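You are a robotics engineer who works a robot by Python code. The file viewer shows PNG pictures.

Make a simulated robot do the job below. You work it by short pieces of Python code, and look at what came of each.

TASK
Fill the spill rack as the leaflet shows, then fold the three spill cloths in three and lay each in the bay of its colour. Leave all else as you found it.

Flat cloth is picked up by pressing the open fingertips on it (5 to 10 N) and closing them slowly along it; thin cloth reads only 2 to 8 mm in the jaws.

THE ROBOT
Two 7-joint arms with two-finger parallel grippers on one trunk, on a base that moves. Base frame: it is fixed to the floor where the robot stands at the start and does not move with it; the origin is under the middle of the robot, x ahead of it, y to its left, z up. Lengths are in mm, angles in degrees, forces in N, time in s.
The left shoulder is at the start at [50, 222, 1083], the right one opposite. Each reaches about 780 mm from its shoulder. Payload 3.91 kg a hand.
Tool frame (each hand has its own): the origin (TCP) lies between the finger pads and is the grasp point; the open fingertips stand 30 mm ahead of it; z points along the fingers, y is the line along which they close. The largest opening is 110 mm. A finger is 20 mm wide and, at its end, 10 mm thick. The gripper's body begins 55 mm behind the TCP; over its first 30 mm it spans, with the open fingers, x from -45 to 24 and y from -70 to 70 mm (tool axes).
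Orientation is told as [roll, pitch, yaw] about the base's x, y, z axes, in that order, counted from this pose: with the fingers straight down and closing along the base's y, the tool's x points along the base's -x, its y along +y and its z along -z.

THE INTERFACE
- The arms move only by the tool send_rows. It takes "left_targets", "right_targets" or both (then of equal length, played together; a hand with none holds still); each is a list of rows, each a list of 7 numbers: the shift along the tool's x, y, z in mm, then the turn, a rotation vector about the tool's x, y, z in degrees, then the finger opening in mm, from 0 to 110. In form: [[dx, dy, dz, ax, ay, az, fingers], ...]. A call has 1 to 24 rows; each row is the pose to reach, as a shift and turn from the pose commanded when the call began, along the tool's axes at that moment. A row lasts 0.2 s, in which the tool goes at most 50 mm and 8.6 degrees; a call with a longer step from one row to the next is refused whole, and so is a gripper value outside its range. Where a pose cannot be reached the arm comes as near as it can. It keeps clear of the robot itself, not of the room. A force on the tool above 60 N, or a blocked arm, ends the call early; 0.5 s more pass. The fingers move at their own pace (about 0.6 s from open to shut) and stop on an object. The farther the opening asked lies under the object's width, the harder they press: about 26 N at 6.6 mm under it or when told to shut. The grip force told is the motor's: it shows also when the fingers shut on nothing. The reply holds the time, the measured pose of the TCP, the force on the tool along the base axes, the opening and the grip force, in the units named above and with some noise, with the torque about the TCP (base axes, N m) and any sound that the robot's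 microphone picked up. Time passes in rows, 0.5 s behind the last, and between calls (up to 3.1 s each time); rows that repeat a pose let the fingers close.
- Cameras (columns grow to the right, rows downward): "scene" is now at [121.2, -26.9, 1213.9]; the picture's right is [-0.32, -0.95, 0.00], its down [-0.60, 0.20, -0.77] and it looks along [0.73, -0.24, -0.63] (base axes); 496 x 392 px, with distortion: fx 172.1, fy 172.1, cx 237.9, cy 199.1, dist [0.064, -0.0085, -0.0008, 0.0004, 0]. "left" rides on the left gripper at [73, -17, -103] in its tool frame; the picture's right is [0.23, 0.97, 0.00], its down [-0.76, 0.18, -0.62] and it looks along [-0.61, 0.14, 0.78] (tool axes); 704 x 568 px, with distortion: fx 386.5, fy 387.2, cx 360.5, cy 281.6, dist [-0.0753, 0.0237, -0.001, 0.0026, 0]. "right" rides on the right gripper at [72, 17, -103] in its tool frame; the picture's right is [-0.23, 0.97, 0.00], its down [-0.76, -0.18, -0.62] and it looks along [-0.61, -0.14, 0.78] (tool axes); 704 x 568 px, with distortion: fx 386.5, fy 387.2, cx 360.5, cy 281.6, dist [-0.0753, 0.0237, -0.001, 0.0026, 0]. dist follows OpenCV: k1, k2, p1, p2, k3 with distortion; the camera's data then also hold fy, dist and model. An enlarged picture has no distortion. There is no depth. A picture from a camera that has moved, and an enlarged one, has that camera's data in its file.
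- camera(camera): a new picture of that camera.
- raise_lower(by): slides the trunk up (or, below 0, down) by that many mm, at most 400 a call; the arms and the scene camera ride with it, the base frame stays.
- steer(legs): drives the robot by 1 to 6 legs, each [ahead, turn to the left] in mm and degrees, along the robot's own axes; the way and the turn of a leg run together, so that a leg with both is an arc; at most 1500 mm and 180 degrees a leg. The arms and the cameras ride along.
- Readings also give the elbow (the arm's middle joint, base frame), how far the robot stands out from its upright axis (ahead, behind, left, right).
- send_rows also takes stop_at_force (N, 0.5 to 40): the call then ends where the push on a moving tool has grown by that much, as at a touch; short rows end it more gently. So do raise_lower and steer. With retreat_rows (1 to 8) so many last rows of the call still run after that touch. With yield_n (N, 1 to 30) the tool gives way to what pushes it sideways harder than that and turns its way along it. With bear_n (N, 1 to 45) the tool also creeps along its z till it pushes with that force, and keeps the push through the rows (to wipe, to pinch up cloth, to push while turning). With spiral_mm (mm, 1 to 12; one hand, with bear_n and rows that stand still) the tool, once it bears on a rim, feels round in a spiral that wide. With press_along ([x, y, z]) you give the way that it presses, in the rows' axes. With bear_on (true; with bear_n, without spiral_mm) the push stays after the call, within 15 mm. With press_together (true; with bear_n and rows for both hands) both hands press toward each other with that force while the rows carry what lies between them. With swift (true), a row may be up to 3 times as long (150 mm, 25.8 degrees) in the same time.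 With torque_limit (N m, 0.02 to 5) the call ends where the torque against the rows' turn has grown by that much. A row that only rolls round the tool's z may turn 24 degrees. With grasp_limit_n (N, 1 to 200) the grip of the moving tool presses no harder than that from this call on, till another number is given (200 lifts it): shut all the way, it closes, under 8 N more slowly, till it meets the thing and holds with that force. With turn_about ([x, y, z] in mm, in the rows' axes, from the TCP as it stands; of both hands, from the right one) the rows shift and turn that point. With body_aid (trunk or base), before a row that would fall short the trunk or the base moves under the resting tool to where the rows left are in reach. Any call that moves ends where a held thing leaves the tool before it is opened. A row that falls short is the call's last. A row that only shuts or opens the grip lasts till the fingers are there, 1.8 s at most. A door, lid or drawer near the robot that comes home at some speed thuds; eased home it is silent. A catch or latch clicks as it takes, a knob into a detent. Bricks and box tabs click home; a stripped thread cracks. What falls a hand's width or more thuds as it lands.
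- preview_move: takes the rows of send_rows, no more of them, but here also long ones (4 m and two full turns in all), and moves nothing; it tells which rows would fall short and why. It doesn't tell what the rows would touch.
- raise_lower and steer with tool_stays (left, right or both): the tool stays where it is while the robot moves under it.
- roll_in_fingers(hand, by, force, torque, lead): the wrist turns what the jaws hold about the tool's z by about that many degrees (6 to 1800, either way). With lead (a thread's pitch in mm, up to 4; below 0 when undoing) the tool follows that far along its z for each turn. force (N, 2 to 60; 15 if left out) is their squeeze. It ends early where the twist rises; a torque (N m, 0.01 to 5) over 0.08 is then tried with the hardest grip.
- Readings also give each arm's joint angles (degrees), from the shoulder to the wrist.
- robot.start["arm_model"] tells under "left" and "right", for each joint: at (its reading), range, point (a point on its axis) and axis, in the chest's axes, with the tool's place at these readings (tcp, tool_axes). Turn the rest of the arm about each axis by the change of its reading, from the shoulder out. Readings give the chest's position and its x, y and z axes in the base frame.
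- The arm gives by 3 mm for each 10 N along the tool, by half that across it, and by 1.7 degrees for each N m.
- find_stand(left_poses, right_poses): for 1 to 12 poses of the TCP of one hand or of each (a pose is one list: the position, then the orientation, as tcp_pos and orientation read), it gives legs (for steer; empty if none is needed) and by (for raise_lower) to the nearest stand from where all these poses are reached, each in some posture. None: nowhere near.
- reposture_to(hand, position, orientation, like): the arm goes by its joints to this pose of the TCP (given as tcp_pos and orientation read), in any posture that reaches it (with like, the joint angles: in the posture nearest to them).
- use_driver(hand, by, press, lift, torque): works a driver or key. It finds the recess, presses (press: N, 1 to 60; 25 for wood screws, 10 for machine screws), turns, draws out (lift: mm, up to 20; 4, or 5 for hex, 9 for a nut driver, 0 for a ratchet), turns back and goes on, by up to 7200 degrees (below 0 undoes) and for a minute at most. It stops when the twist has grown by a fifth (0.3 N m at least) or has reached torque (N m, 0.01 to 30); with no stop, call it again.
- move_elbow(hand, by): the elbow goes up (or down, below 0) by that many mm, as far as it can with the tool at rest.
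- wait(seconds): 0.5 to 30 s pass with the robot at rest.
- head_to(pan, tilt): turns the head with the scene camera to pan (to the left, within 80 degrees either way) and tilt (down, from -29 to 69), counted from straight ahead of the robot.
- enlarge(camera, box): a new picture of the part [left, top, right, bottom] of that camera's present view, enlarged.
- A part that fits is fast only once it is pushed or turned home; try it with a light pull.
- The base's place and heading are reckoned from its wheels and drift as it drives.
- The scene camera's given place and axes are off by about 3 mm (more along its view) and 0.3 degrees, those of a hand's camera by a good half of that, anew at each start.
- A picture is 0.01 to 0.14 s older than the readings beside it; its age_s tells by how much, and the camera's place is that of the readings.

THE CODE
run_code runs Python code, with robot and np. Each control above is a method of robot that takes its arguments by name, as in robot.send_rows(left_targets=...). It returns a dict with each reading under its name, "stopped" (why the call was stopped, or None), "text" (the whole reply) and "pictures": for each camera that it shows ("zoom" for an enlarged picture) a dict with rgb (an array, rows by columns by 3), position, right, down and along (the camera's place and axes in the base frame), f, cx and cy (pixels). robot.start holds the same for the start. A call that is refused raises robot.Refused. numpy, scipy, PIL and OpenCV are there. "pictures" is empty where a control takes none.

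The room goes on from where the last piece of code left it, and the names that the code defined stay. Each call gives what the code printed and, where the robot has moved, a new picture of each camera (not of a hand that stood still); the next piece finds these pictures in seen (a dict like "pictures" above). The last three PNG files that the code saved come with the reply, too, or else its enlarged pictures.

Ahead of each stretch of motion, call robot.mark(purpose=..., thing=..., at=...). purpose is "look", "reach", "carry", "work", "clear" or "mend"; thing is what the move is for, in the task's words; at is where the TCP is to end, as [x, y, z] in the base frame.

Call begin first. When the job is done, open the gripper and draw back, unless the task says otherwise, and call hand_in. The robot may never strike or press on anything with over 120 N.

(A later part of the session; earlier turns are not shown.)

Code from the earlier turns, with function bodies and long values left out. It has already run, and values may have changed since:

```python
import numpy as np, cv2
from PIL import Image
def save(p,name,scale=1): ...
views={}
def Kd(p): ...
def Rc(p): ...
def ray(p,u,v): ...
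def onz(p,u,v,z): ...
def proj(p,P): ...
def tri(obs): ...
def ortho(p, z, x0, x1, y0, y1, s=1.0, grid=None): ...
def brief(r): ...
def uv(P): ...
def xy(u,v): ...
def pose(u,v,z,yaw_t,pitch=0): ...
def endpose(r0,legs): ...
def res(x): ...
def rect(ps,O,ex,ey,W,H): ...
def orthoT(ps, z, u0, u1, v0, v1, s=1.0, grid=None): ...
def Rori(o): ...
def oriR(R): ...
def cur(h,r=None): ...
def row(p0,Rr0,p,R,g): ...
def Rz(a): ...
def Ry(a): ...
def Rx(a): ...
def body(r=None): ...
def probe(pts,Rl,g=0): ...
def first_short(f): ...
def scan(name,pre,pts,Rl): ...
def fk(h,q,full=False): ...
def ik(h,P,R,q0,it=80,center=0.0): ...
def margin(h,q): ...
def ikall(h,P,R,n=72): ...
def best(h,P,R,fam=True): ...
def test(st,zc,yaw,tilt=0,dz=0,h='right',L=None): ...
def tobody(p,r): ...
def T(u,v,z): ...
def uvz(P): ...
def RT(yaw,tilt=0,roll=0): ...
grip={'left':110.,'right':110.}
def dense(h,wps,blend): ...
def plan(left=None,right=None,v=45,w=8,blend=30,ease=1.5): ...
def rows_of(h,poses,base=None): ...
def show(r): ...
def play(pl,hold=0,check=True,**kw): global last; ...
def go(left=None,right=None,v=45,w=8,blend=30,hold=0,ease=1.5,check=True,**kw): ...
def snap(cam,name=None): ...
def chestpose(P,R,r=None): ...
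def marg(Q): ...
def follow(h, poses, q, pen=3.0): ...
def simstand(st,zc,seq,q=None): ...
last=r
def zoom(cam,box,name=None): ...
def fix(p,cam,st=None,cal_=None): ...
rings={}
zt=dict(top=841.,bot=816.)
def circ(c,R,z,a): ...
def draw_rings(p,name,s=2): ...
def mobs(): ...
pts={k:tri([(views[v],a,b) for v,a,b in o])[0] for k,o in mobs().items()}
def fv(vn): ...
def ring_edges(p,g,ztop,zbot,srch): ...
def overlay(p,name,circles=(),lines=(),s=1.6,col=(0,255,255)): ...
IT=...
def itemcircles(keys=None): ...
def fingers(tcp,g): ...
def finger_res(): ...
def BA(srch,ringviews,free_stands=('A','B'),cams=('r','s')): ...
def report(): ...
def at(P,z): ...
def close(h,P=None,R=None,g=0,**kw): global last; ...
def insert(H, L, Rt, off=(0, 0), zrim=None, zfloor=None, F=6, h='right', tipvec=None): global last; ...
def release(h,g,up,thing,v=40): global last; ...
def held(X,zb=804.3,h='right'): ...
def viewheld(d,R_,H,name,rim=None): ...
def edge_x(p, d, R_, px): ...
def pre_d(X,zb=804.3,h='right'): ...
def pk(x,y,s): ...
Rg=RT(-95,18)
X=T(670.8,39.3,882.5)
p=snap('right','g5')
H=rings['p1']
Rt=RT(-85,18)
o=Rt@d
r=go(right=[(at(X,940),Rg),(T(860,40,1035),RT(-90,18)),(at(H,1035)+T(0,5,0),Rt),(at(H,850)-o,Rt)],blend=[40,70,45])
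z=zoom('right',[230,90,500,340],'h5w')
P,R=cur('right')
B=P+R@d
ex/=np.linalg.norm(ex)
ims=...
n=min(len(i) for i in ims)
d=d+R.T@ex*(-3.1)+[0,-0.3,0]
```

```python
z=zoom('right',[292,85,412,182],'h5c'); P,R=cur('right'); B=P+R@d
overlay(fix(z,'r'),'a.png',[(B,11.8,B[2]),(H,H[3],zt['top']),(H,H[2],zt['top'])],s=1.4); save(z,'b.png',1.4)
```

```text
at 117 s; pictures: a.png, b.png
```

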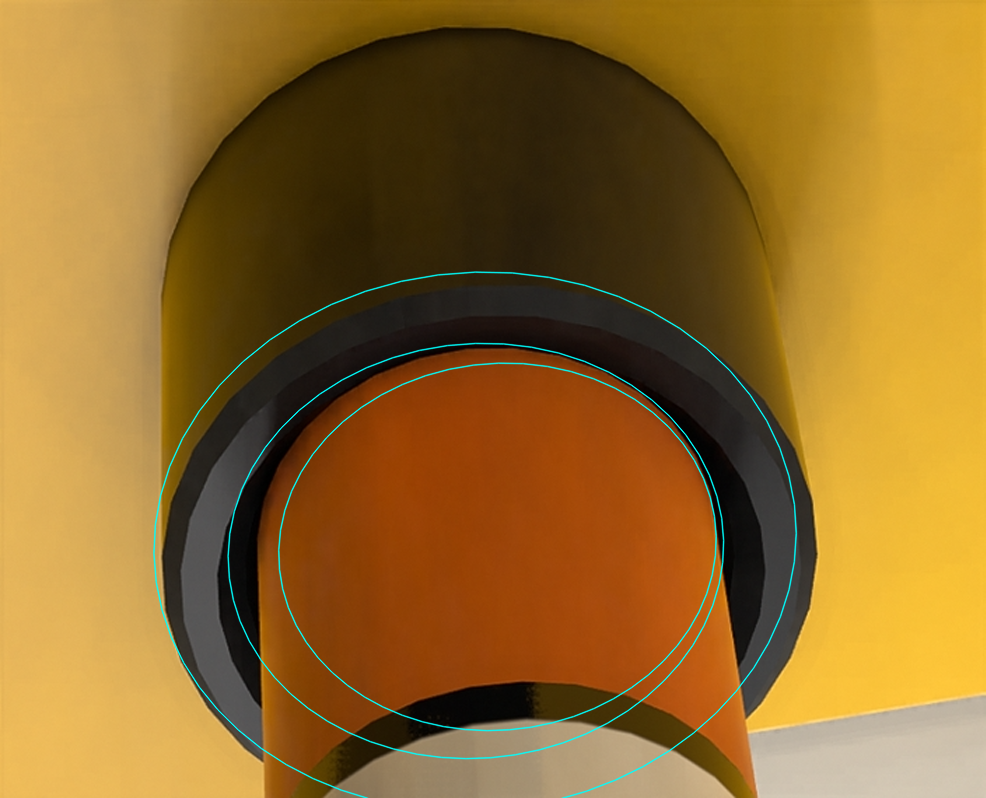

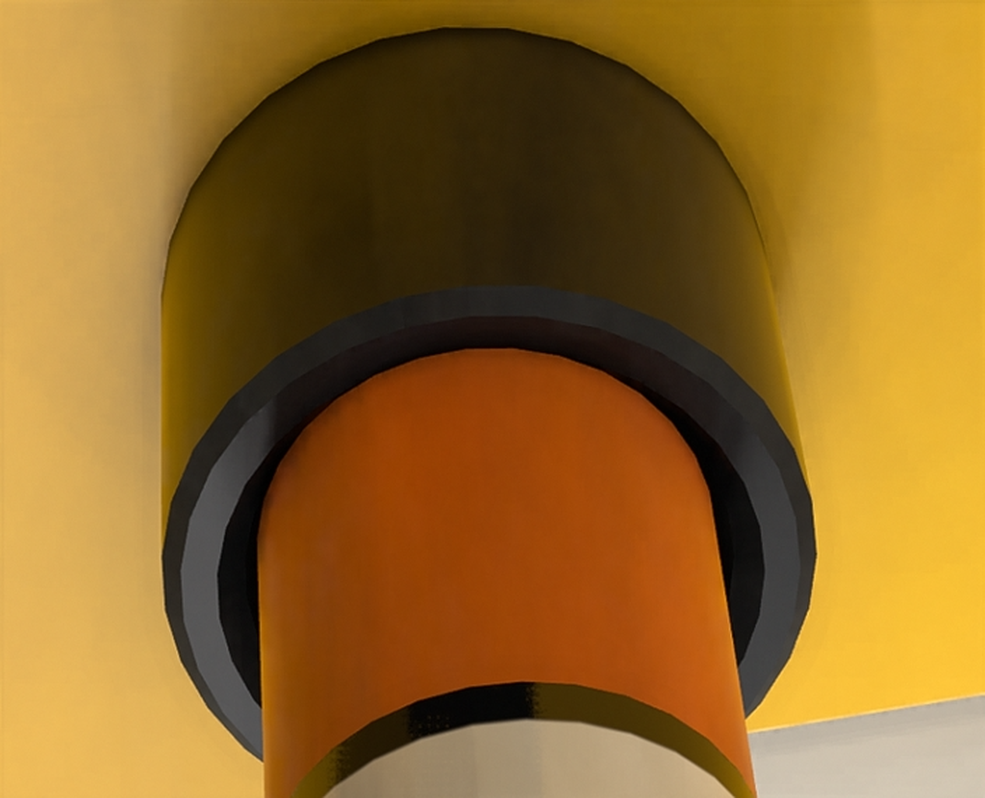

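```python
def nudge_down(dxy,depth,F=7,h='right',step=3.5):
    global last
    p0,Rr=cur(h); g=grip[h]; o=np.array([dxy[0],dxy[1],0.])
    poses=[(p0+o,Rr,g)]+[(p0+o-[0,0,z],Rr,g) for z in list(np.arange(2,depth,step))+[depth]]
    r=robot.send_rows(**{h+'_targets':rows_of(h,poses)},stop_at_force=F); last=r; show(r); return r
r=nudge_down(-1.0*ex,25.5); P,R=cur('right'); print(uvz(P+R@d))
```

```text
t118.6 | R [1085.0, 24.0, 892.9] ori [0.2, -18.2, -84.8] F [0.1, -0.9, 0.0] g 22.8/26N stopped in row 5 (right hand): the force on the tool changed by as much as was asked; the commanded pose now lies on the row's line, as far along as the tool got ["right joints allow a turn about the tool's z of: [320.0, -40.0]", 'stops so far: 1', "stopped in row 5 (right hand): the force on the tool changed by as much as was asked; the commanded pose now lies on the row's line, as far along as the tool got"]
[1085.3   19.5  830.3]
at 119 s; pictures: scene
```

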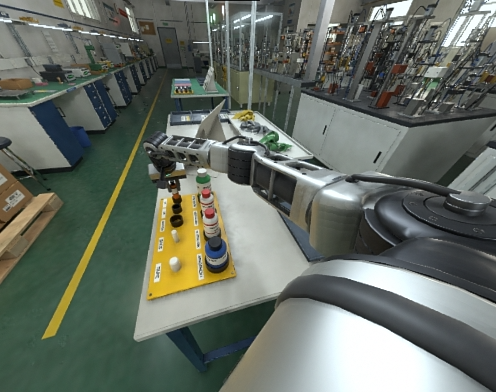

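```python
z=zoom('right',[292,85,412,182],'h5d'); save(z,'a.png',1.4)
q=proj(fix(snap('scene'),'s'),at(H,870))[0]; z=zoom('scene',[q[0]-42,q[1]-40,q[0]+42,q[1]+26]); save(z,'b.png',2.2)
save(snap('right'),'c.png',1.4); print(last['text'])
```

```text
t: 118.6
left_tcp_pos: [1445.8, 35.7, 1099.1]
left_orientation: [0.0, 0.1, -73.0]
left_wrist_force: [0.1, 0.8, -0.6]
left_moment: [0.01, 0.0, 0.02]
left_grip_width: 109.8
left_grip_force: 0.2
left_joint angles: [100.2, 35.8, -80.0, 82.5, -83.6, 106.9, -131.5]
left_elbow: [1573.2, 279.8, 1204.6]
right_tcp_pos: [1055.1, -253.9, 892.9]
right_orientation: [0.2, -18.2, -99.6]
right_wrist_force: [0.1, -0.9, 0.0]
right_moment: [-0.06, 0.0, 0.0]
right_grip_width: 22.8
right_grip_force: 25.9
right_joint angles: [77.4, 22.5, -78.0, 42.0, -116.3, 73.3, -132.4]
right_elbow: [913.7, 49.5, 1097.4]
right joints allow a turn about the tool's z of: [320.0, -40.0]
trunk travel left (down, up): [-398.0, 85.0]
robot x, y, heading: [1122.3, 453.1, -73.2]
stands out: [688.0, 293.0, 448.0, 381.0]
chest position: [1120.5, 455.8, 1155.9]
chest axes: [[0.2903, -0.9569, -0.0001], [0.9569, 0.2903, 0.0], [0.0, -0.0001, 1.0]]
head pan, tilt: [-45.0, 40.1]
stops so far: 1
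stopped in row 5 (right hand): the force on the tool changed by as much as was asked; the commanded pose now lies on the row's line, as far along as the tool got
at 119 s; pictures: a.png, b.png, c.png
```

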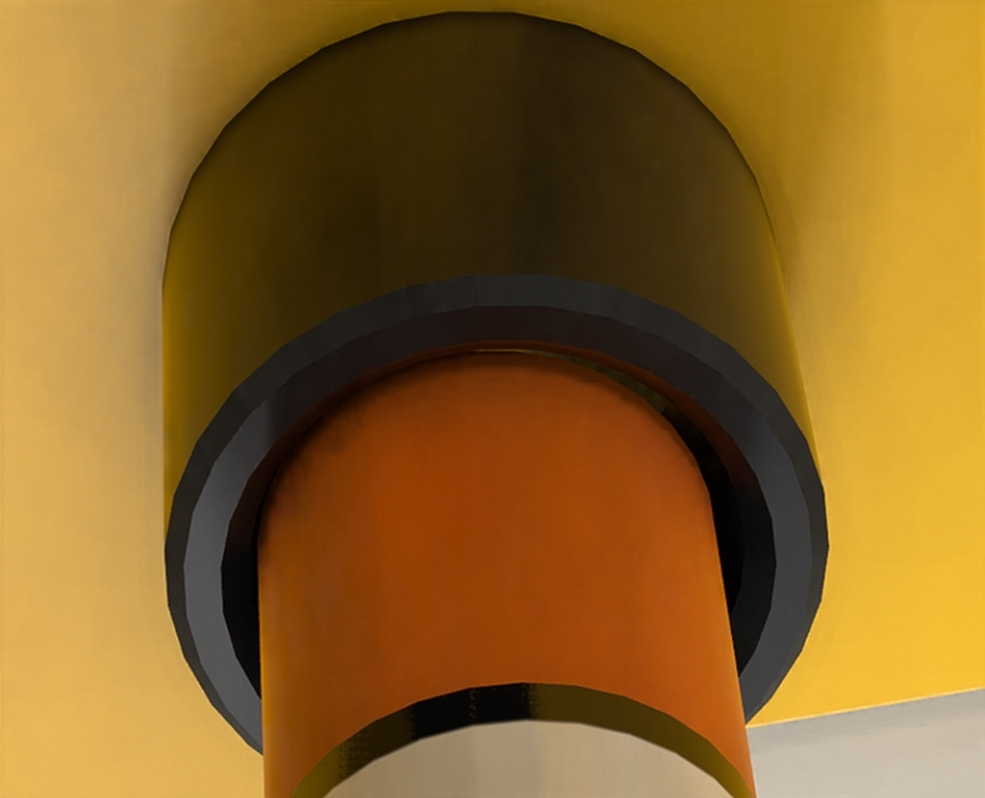

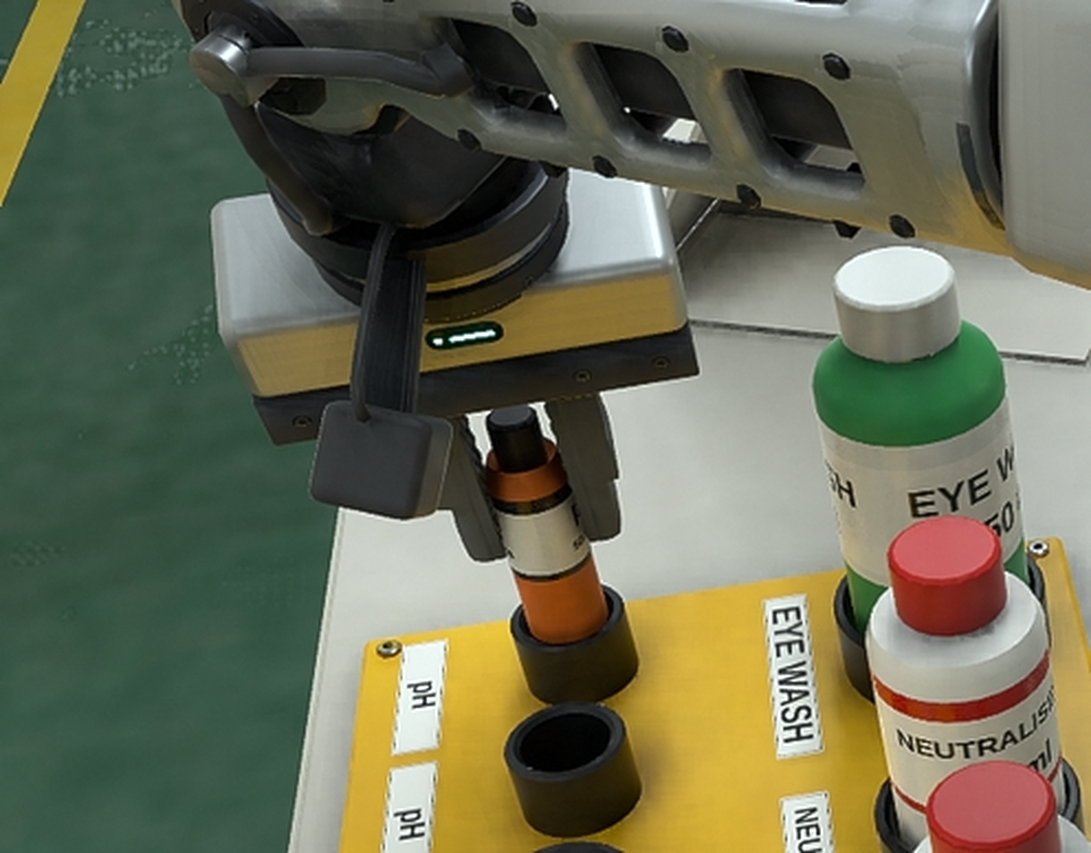

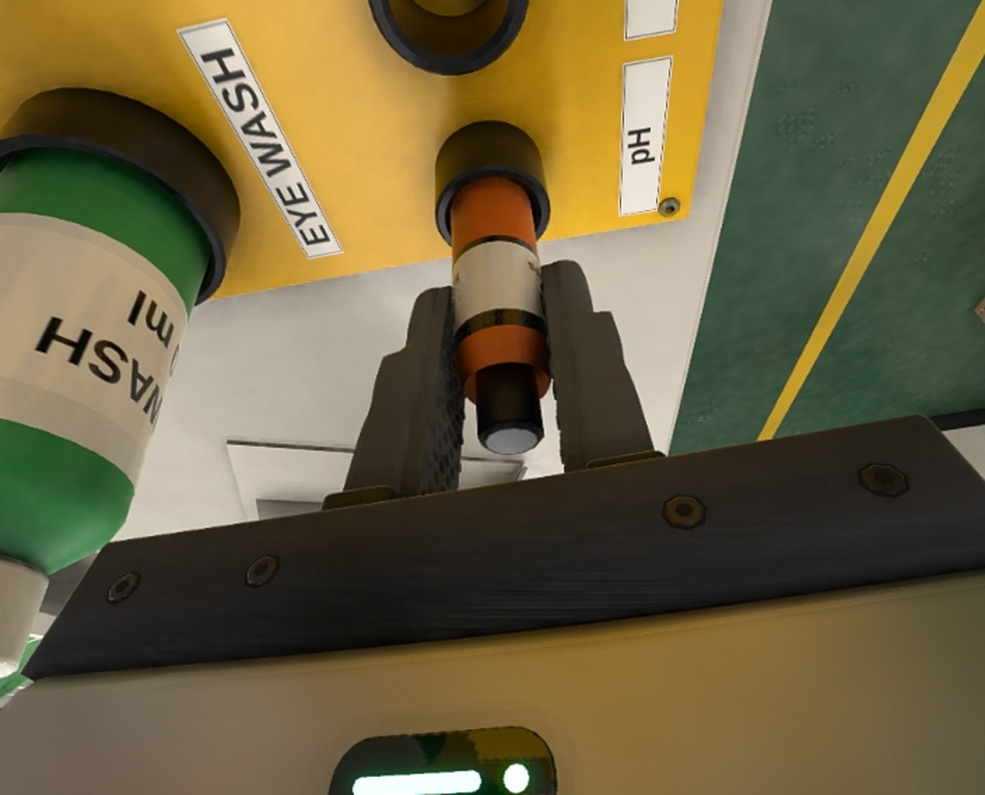

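```python
def spiral(h='right',mm=2,F=6):
    global last
    P,R=cur(h); dn=(R.T@np.array([0,0,-1.])).tolist()
    r=robot.send_rows(**{h+'_targets':[[0,0,0,0,0,0,grip[h]]]*4},bear_n=F,spiral_mm=mm,press_along=dn); last=r; show(r); return r
r=spiral(); P,R=cur('right'); print(uvz(P+R@d))
```

```text
t138.4 | R [1083.9, 21.1, 872.8] ori [0.2, -17.0, -82.5] F [1.3, 0.5, 5.6] g 22.8/26N  ["right joints allow a turn about the tool's z of: [320.0, -30.0]", 'the right tool went since the first touch: [-1.2, -2.5, 0.0]', 'stops so far: 1']
[1084.2   17.8  810.1]
at 138 s; pictures: scene, right
```

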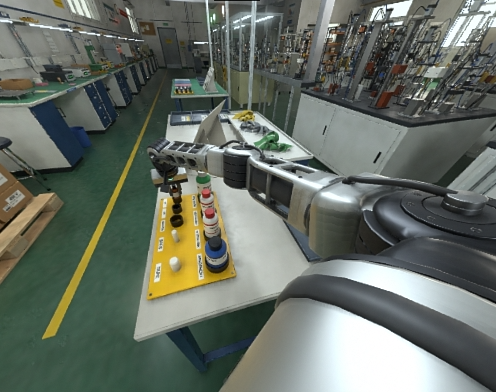

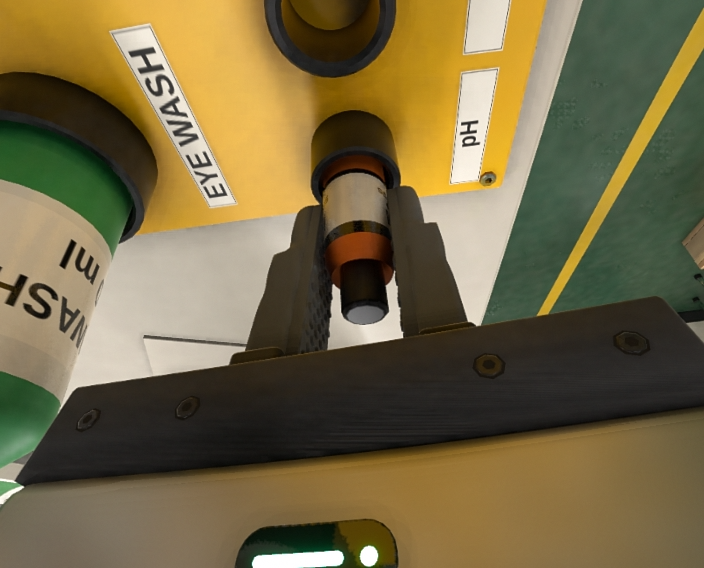

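```python
release('right',42,115,'first pH vial')
X=pts['p1']; Rg=RT(-150)
robot.mark(purpose='reach',thing='second pH vial',at=at(X,864).tolist())
r=go(right=[(T(900,70,1005),RT(-100,12),42),(T(660,100,965),RT(-138,2),42),(at(X,940),Rg,42)],blend=80)
p=snap('right','r8'); z=zoom('right',[150,20,570,360],'r8t')
overlay(fix(z,'r'),'a.png',itemcircles(['p1','bag','tape']),s=1.5);
z=zoom('scene',[125,162,275,282],'e9r'); save(z,'b.png',1.8)
```

```text
t140.7 | R [1081.4, 21.4, 985.4] ori [0.2, -17.0, -83.4] F [0.5, 0.3, 0.1] g 41.9/0N  ["right joints allow a turn about the tool's z of: [320.0, -30.0]", 'stops so far: 1']
t143.9 | R [574.9, 98.7, 939.7] ori [0.1, -0.1, -150.2] F [0.5, 0.8, 0.4] g 41.9/0N  ["right joints allow a turn about the tool's z of: [280.0, -50.0]", 'stops so far: 1']
at 144 s; pictures: scene, right, a.png, b.png
```

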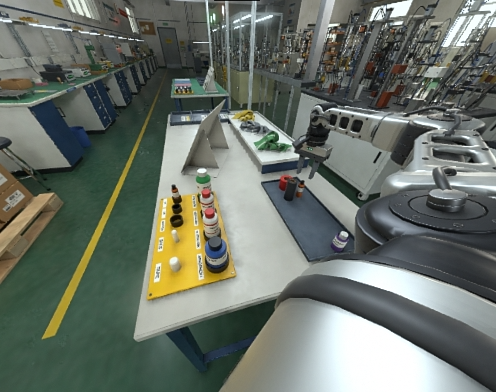

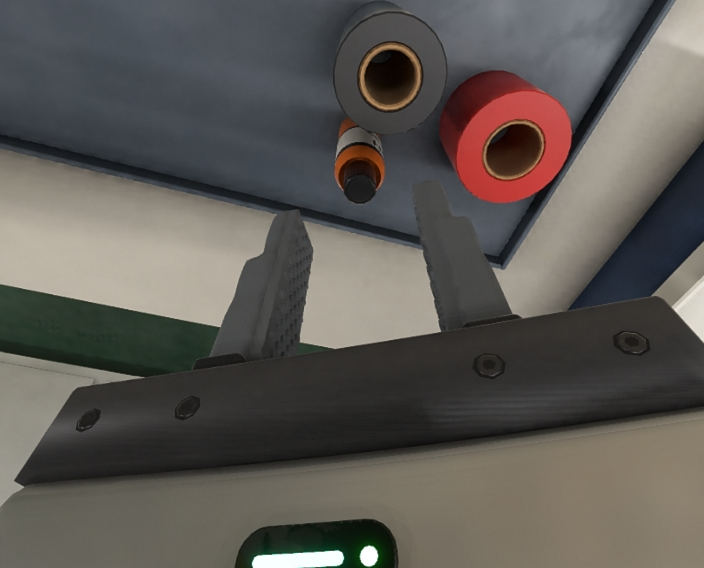

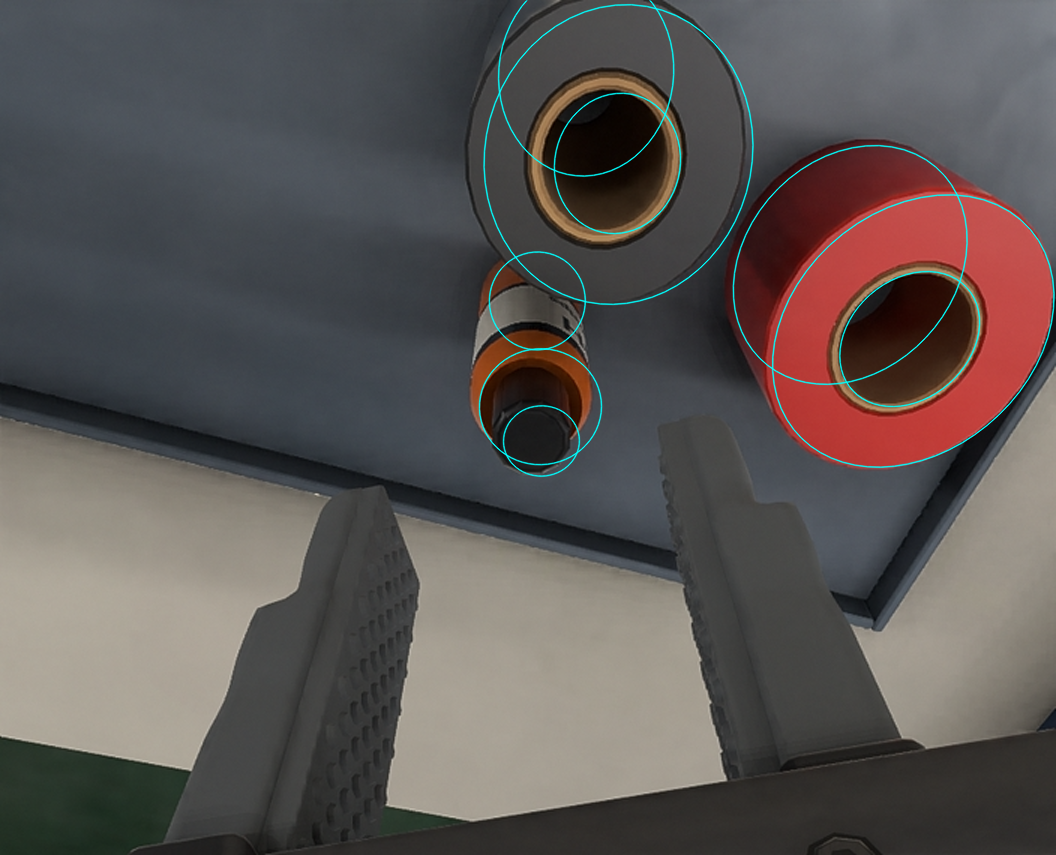

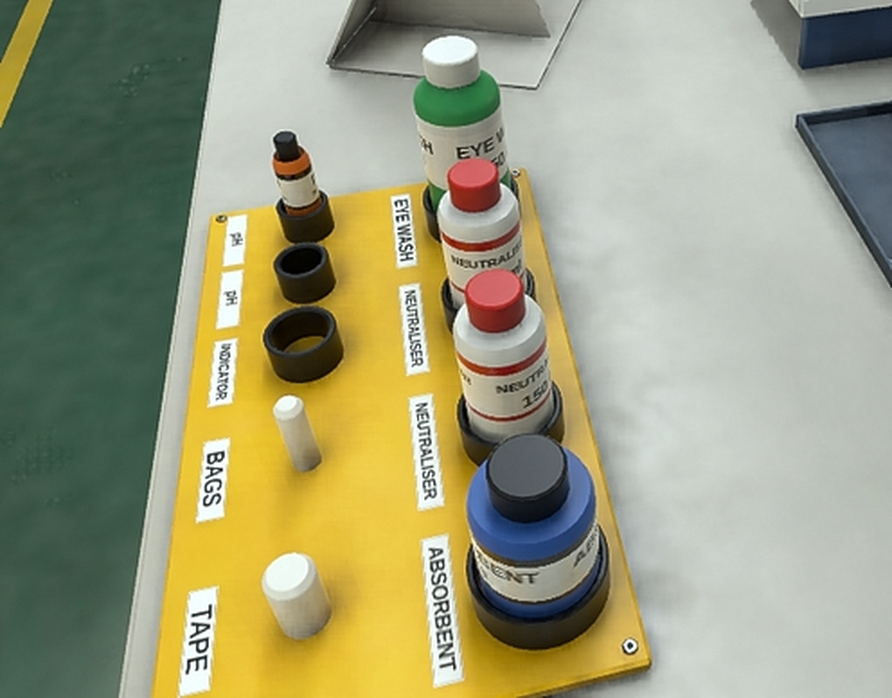

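```python
a=fix(views['r8t'],'r')
for k,px in dict(p1=(533,436),bag=(605,156),tape=(907,337)).items():
    Y=onz(a,*pk(*px,1.5),pts[k][2]); print(k,uvz(Y),uvz(pts[k])); pts[k]=0.7*Y+0.3*pts[k]
X=pts['p1']
r=go(right=[(at(X,864),Rg,42)],v=30)
p=snap('right','g6'); d=pre_d(X)
overlay(fix(p,'r'),'b.png',itemcircles(['p1']),fingers(p['tcp'],r['right_grip_width']),s=1.2);
assert np.linalg.norm(cur('right')[0][:2]-X[:2])<5 and not r['stopped']
r=close('right')
H=rings['p2']; Rt=RT(-90); o=Rt@d
robot.mark(purpose='carry',thing='second pH vial',at=(at(H,810)-o).tolist())
r=go(right=[(at(X,1000),Rg),(T(860,85,1030),RT(-110)),(at(H,1030),Rt),(at(H,848)-o,Rt)],blend=[35,70,45])
viewheld(d,12,H,'h6')
```

```text
p1 [574.9  99.3 882.5] [574.3  97.6 882.5]
bag [623.8 103.5 893.6] [623.1 101.4 893.6]
tape [603.8  27.4 851.2] [603.   26.6 851.2]
t145.2 | R [577.0, 100.7, 863.0] ori [0.1, -0.1, -150.1] F [0.2, 0.7, 0.2] g 41.9/0N  ["right joints allow a turn about the tool's z of: [280.0, -50.0]", 'stops so far: 1']
   before closing [-2.8  0.4 58.7]
t145.7 | R [577.2, 100.8, 862.9] ori [0.0, 0.1, -149.6] F [-0.3, 0.3, -0.2] g 22.9/26N  ["right joints allow a turn about the tool's z of: [280.0, -50.0]", 'stops so far: 1']
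t149.9 | R [1082.5, 79.1, 907.0] ori [0.1, -0.0, -90.1] F [-0.1, 0.4, 0.3] g 22.9/26N  ["right joints allow a turn about the tool's z of: [310.0, -40.0]", 'stops so far: 1']
   bottom [1082.6   76.3  848.3] holder [1083.4   81.4]
at 150 s; pictures: scene, right, b.png, a.png
```

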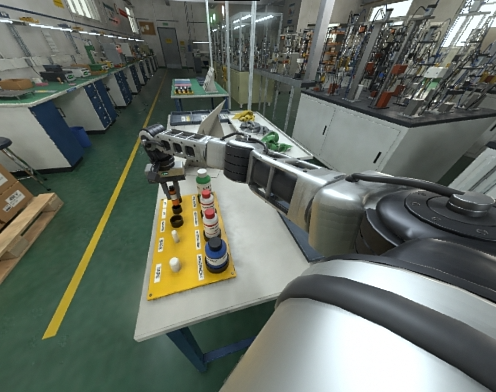

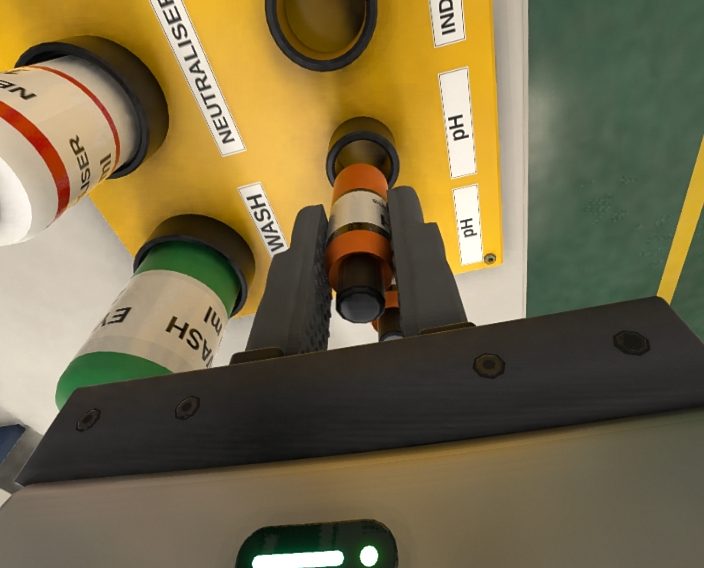

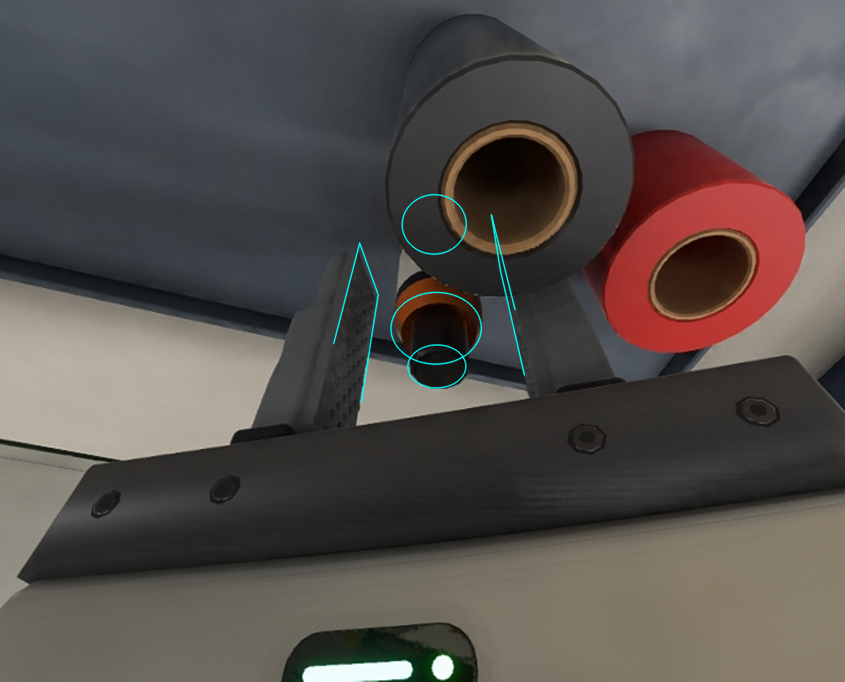

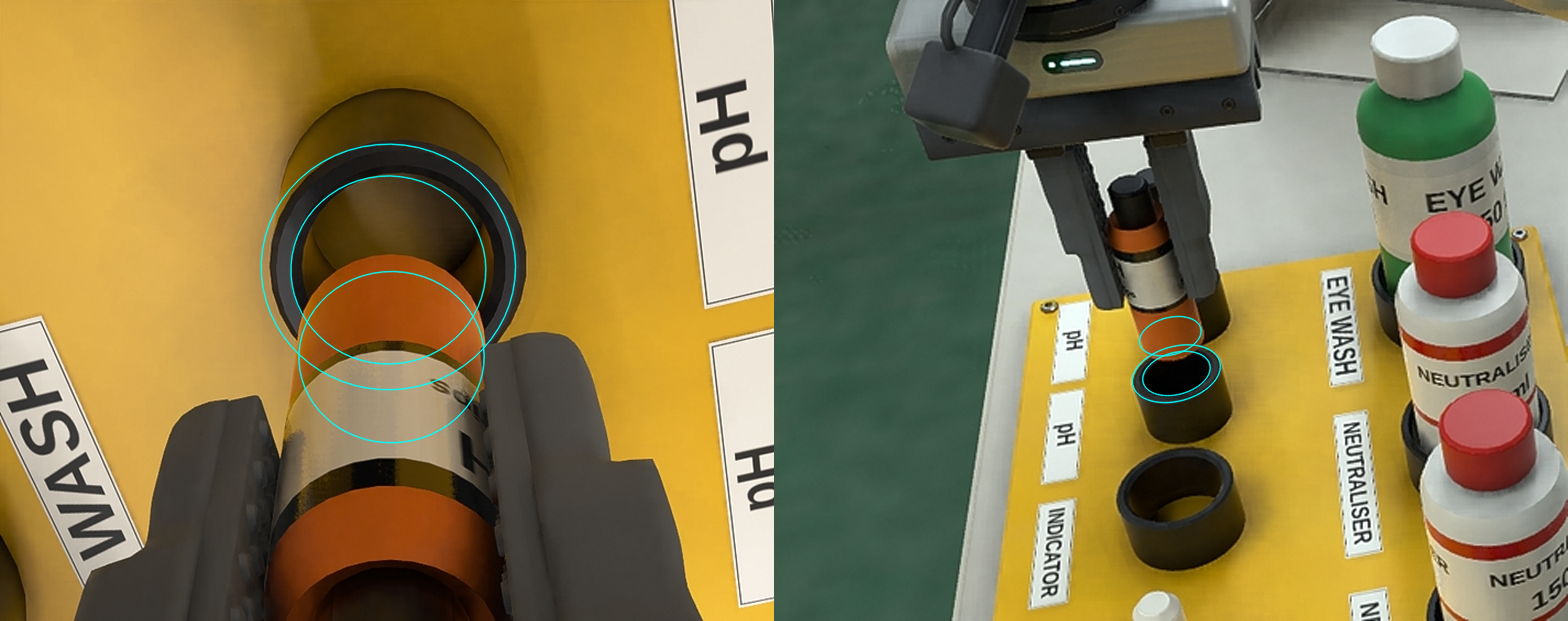

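```python
d=np.array([edge_x(views['h6z'],d,12,254/1.1),0,d[2]]); print(d)
dz=insert(at(H,0)+T(1.0,0.2,0),None,Rt,tipvec=d,F=6)
z=zoom('right',[298,115,418,212],'h6c'); save(z,'a.png',1.2)
```

```text
[-0.61547712  0.         58.70589775]
t152.4 | R [1083.2, 82.2, 869.4] ori [-0.3, 0.1, -90.1] F [0.0, -0.4, 0.5] g 22.9/26N stopped in row 9 (right hand): the force on the tool changed by as much as was asked; the commanded pose now lies on the row's line, as far along as the tool got ["right joints allow a turn about the tool's z of: [310.0, -40.0]", 'stops so far: 1', "stopped in row 9 (right hand): the force on the tool changed by as much as was asked; the commanded pose now lies on the row's line, as far along as the tool got"]
   bottom [1082.9   81.7  810.7] holder [1084.4   81.6  809.4]
at 152 s; pictures: scene, right, a.png
```

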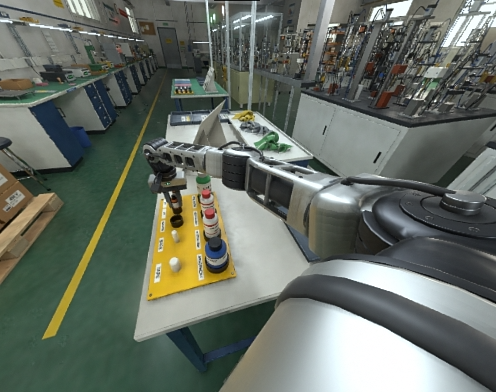

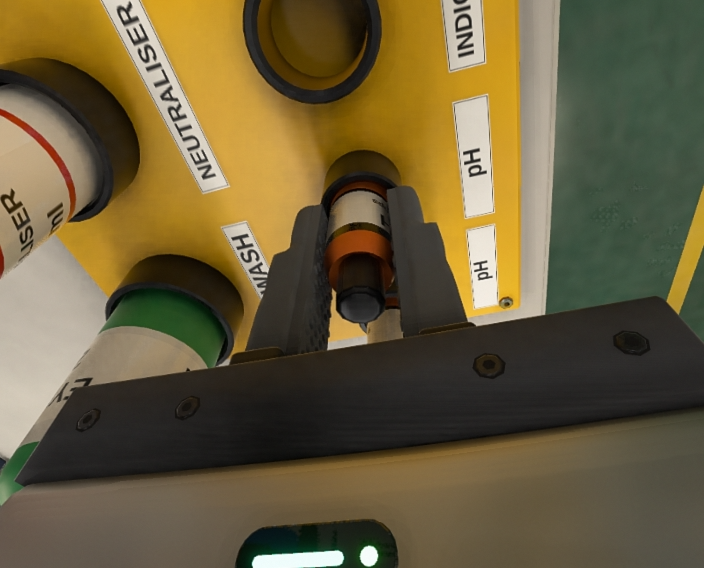

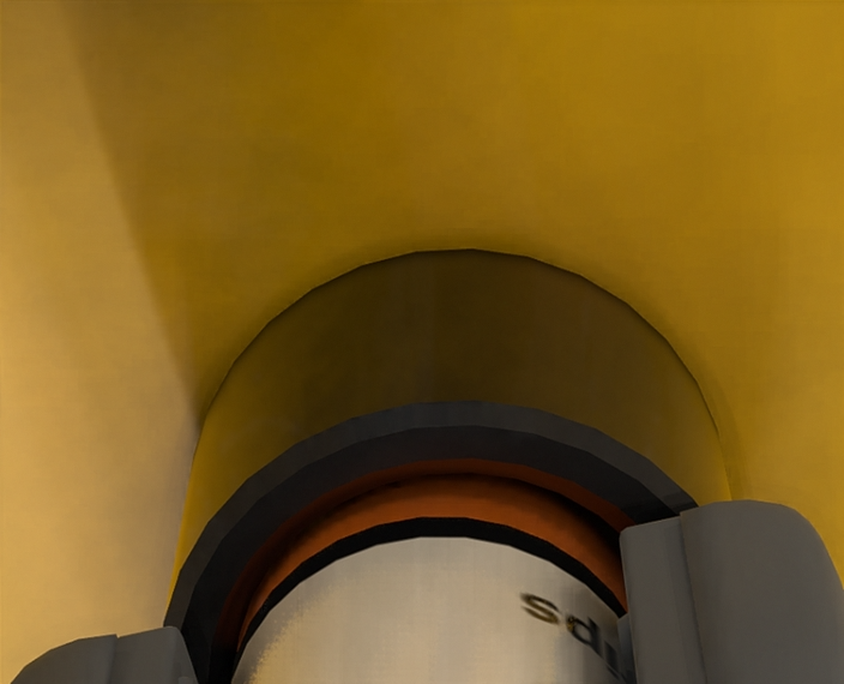

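```python
release('right',42,115,'second pH vial')
X=pts['ind']; Rg=RT(-115)
robot.mark(purpose='reach',thing='indicator bottle',at=at(X,862).tolist())
r=go(right=[(T(950,150,1000),RT(-95),52),(T(720,260,975),RT(-108),52),(at(X,925),Rg,52)],blend=80)
p=snap('right','r9'); z=zoom('right',[200,50,520,310],'r9t')
overlay(fix(z,'r'),'a.png',itemcircles(['ind']),s=1.3); print(uvz(r['right_elbow']))
```

```text
t154.4 | R [1084.9, 82.1, 982.8] ori [-0.3, 0.1, -90.2] F [-0.3, -0.1, 0.2] g 41.9/0N  ["right joints allow a turn about the tool's z of: [300.0, -40.0]", 'stops so far: 1']
t157.9 | R [586.0, 365.2, 925.1] ori [0.3, -0.3, -114.9] F [0.3, -0.1, -0.2] g 51.8/0N  ["right joints allow a turn about the tool's z of: [310.0, -30.0]", 'stops so far: 1']
[ 520.   622.7 1228.6]
at 158 s; pictures: scene, right, a.png
```

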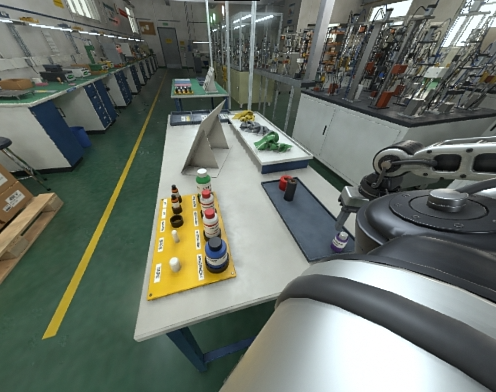

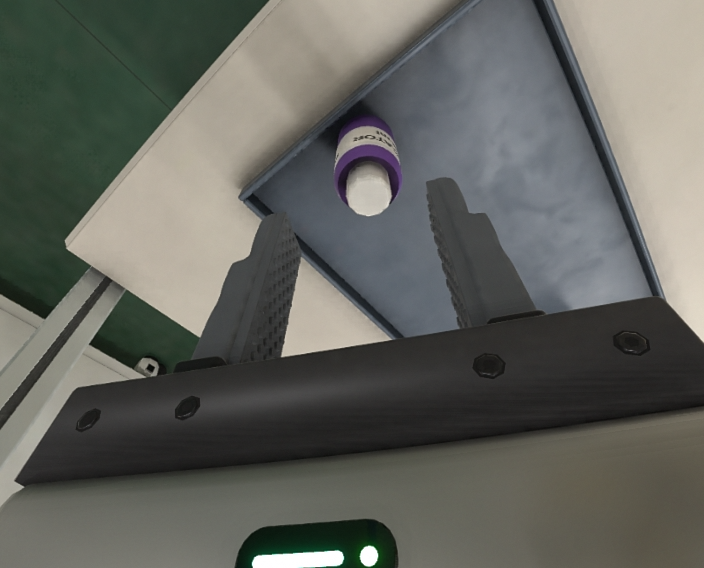

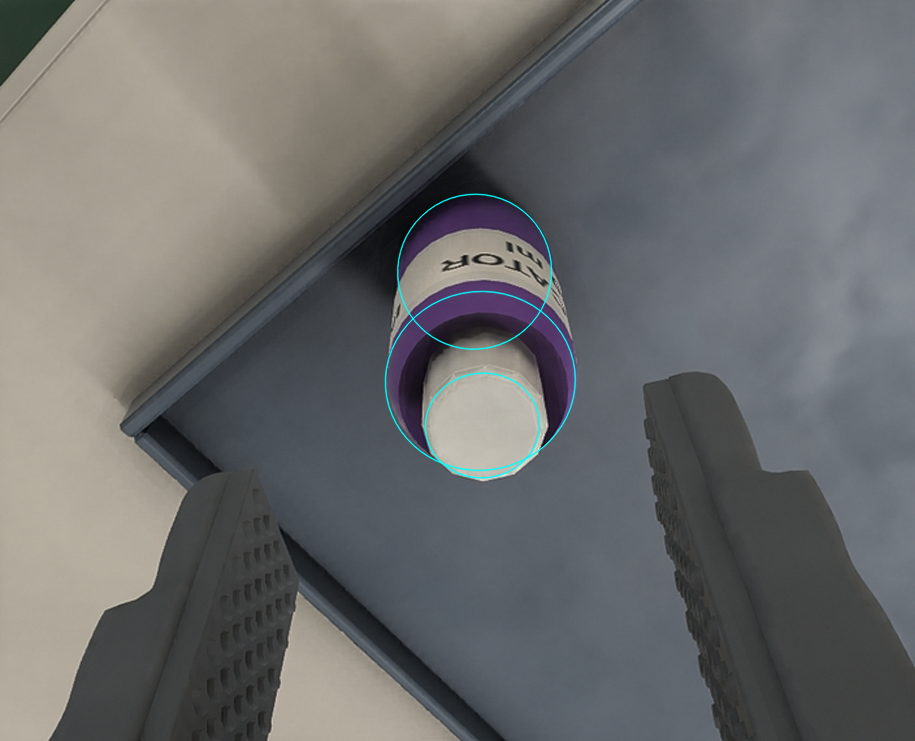

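```python
r=go(right=[(at(X,862),Rg,52)],v=30)
p=snap('right','g7'); d=pre_d(X)
assert np.linalg.norm(cur('right')[0][:2]-X[:2])<5 and not r['stopped']
r=close('right')
H=rings['ind']; Rt=RT(-90); o=Rt@d
robot.mark(purpose='carry',thing='indicator bottle',at=(at(H,810)-o).tolist())
r=go(right=[(at(X,935),Rg),(T(830,215,1010),RT(-100)),(at(H,1010),Rt),(at(H,848)-o,Rt)],blend=[35,70,45])
viewheld(d,16,H,'h7')
```

```text
t159.1 | R [588.3, 359.9, 861.8] ori [-0.3, 0.2, -114.8] F [-1.2, 0.3, 0.4] g 51.8/0N  ["right joints allow a turn about the tool's z of: [310.0, -40.0]", 'stops so far: 1']
   before closing [ 1.9 -1.3 57.5]
t160.0 | R [587.8, 359.8, 861.7] ori [-0.4, 0.2, -115.2] F [0.6, 0.1, -0.6] g 30.5/26N  ["right joints allow a turn about the tool's z of: [310.0, -40.0]", 'stops so far: 1']
t163.9 | R [1079.4, 144.0, 910.1] ori [0.3, 0.2, -90.0] F [0.5, 0.2, -0.6] g 30.6/26N  ["right joints allow a turn about the tool's z of: [290.0, -60.0]", 'stops so far: 1']
   bottom [1079.7  146.1  852.6] holder [1082.1  146.5]
at 164 s; pictures: scene, right, a.png
```

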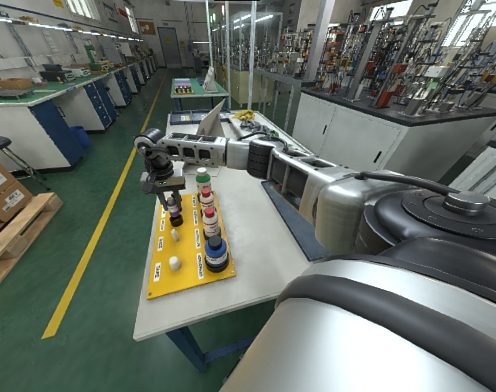

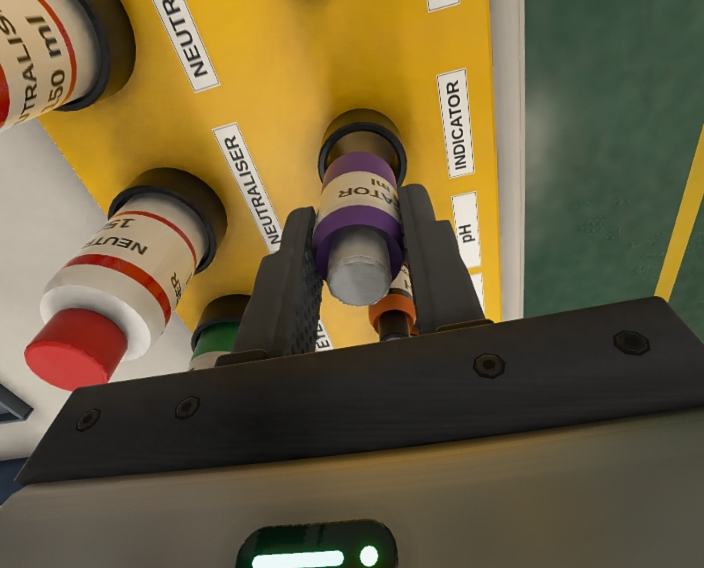

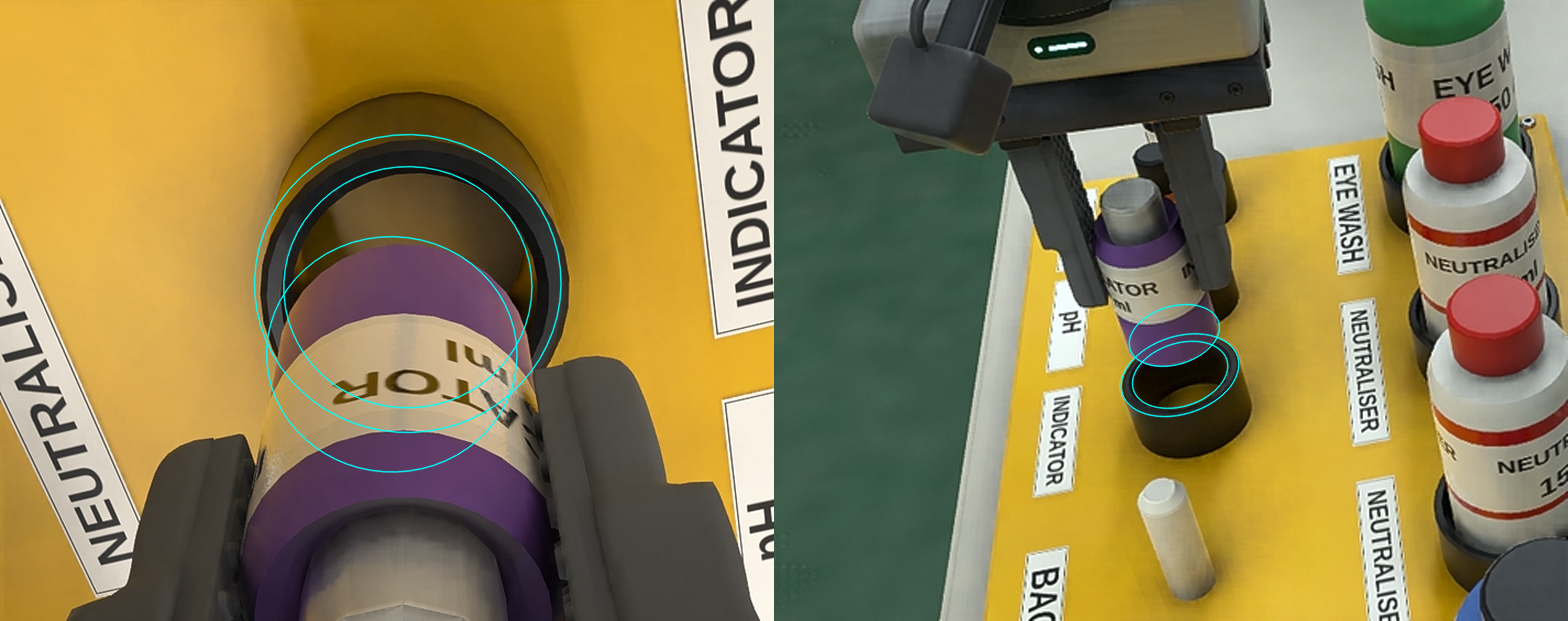

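```python
d=np.array([edge_x(views['h7z'],d,16,243.5/1.1),0.6,d[2]]); print(d)
dz=insert(at(H,0)+T(1.0,-0.7,0),None,Rt,tipvec=d,F=6)
```

```text
[ 1.01633416  0.6        57.51471613]
t166.6 | R [1084.2, 145.2, 866.8] ori [-0.3, -0.2, -90.0] F [-2.1, -1.9, 0.5] g 30.6/26N stopped in row 9 (right hand): the force on the tool changed by as much as was asked; the commanded pose now lies on the row's line, as far along as the tool got ["right joints allow a turn about the tool's z of: [290.0, -60.0]", 'stops so far: 1', "stopped in row 9 (right hand): the force on the tool changed by as much as was asked; the commanded pose now lies on the row's line, as far along as the tool got"]
   bottom [1084.5  146.   809.3] holder [1083.1  145.8  809.4]
at 167 s; pictures: scene, right
```

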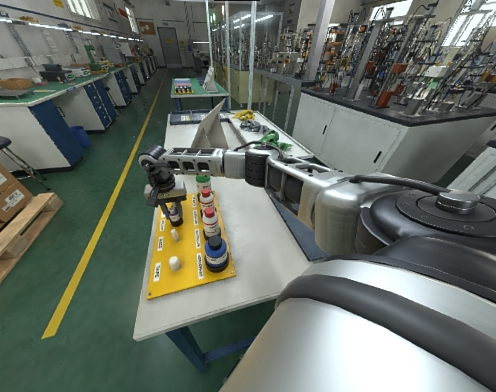

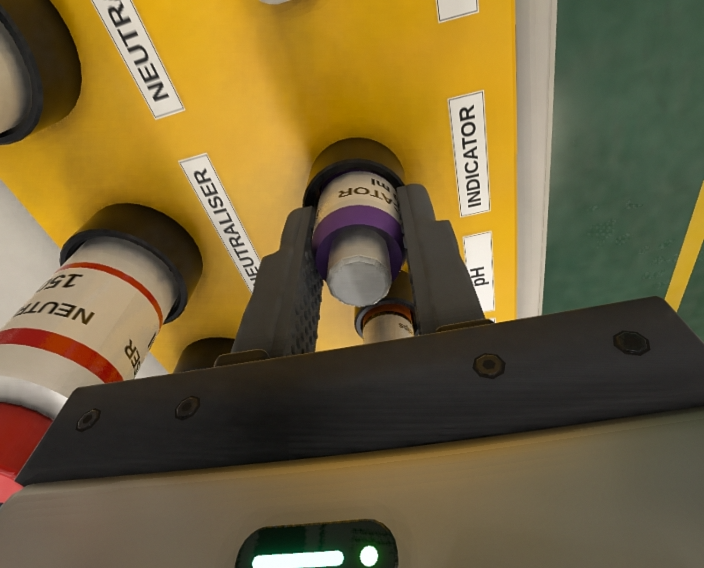

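```python
release('right',50,105,'indicator bottle')
snap('right','r10'); zoom('right',[200,0,560,290],'r10t')
X=pts['tape']; Rg=RT(-100,12)
robot.mark(purpose='reach',thing='tape roll',at=at(X,853).tolist())
r=go(right=[(T(950,130,1000),RT(-93,3),78),(T(720,50,975),RT(-98,10),78),(at(X,915),Rg,78)],blend=80)
p=snap('right','r11'); z=zoom('right',[200,20,520,280],'r11t'); IT['tape']=(28.5,804,851.2,14)
overlay(fix(z,'r'),'a.png',itemcircles(['tape','bag']),s=1.3); print(uvz(r['right_elbow']))
pg=[(pts['bagpeg'],5,pts['bagpeg'][2]),(pts['bagpeg'],7.7,zt['bot']),(pts['bagpeg'],7.7,pts['bagpeg'][2]-4),(pts['tapepeg'],10,pts['tapepeg'][2]),(pts['tapepeg'],12.5,zt['bot']),(pts['tapepeg'],12.5,pts['tapepeg'][2]-4)]
overlay(fix(views['h4'],'r'),'b.png',pg,s=2); overlay(fix(views['h3'],'r'),'c.png',pg,s=2);
```

```text
t168.2 | R [1083.6, 147.5, 972.9] ori [-0.3, -0.4, -90.0] F [0.1, 0.5, 0.0] g 50.4/0N  ["right joints allow a turn about the tool's z of: [290.0, -60.0]", 'stops so far: 1']
t171.3 | R [606.0, 28.7, 910.8] ori [0.2, -11.6, -99.7] F [0.1, 0.4, 0.3] g 78.2/0N  ["right joints allow a turn about the tool's z of: [330.0, -10.0]", 'stops so far: 1']
[ 602.9  350.  1126.9]
at 171 s; pictures: scene, right, a.png, b.png, c.png
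```

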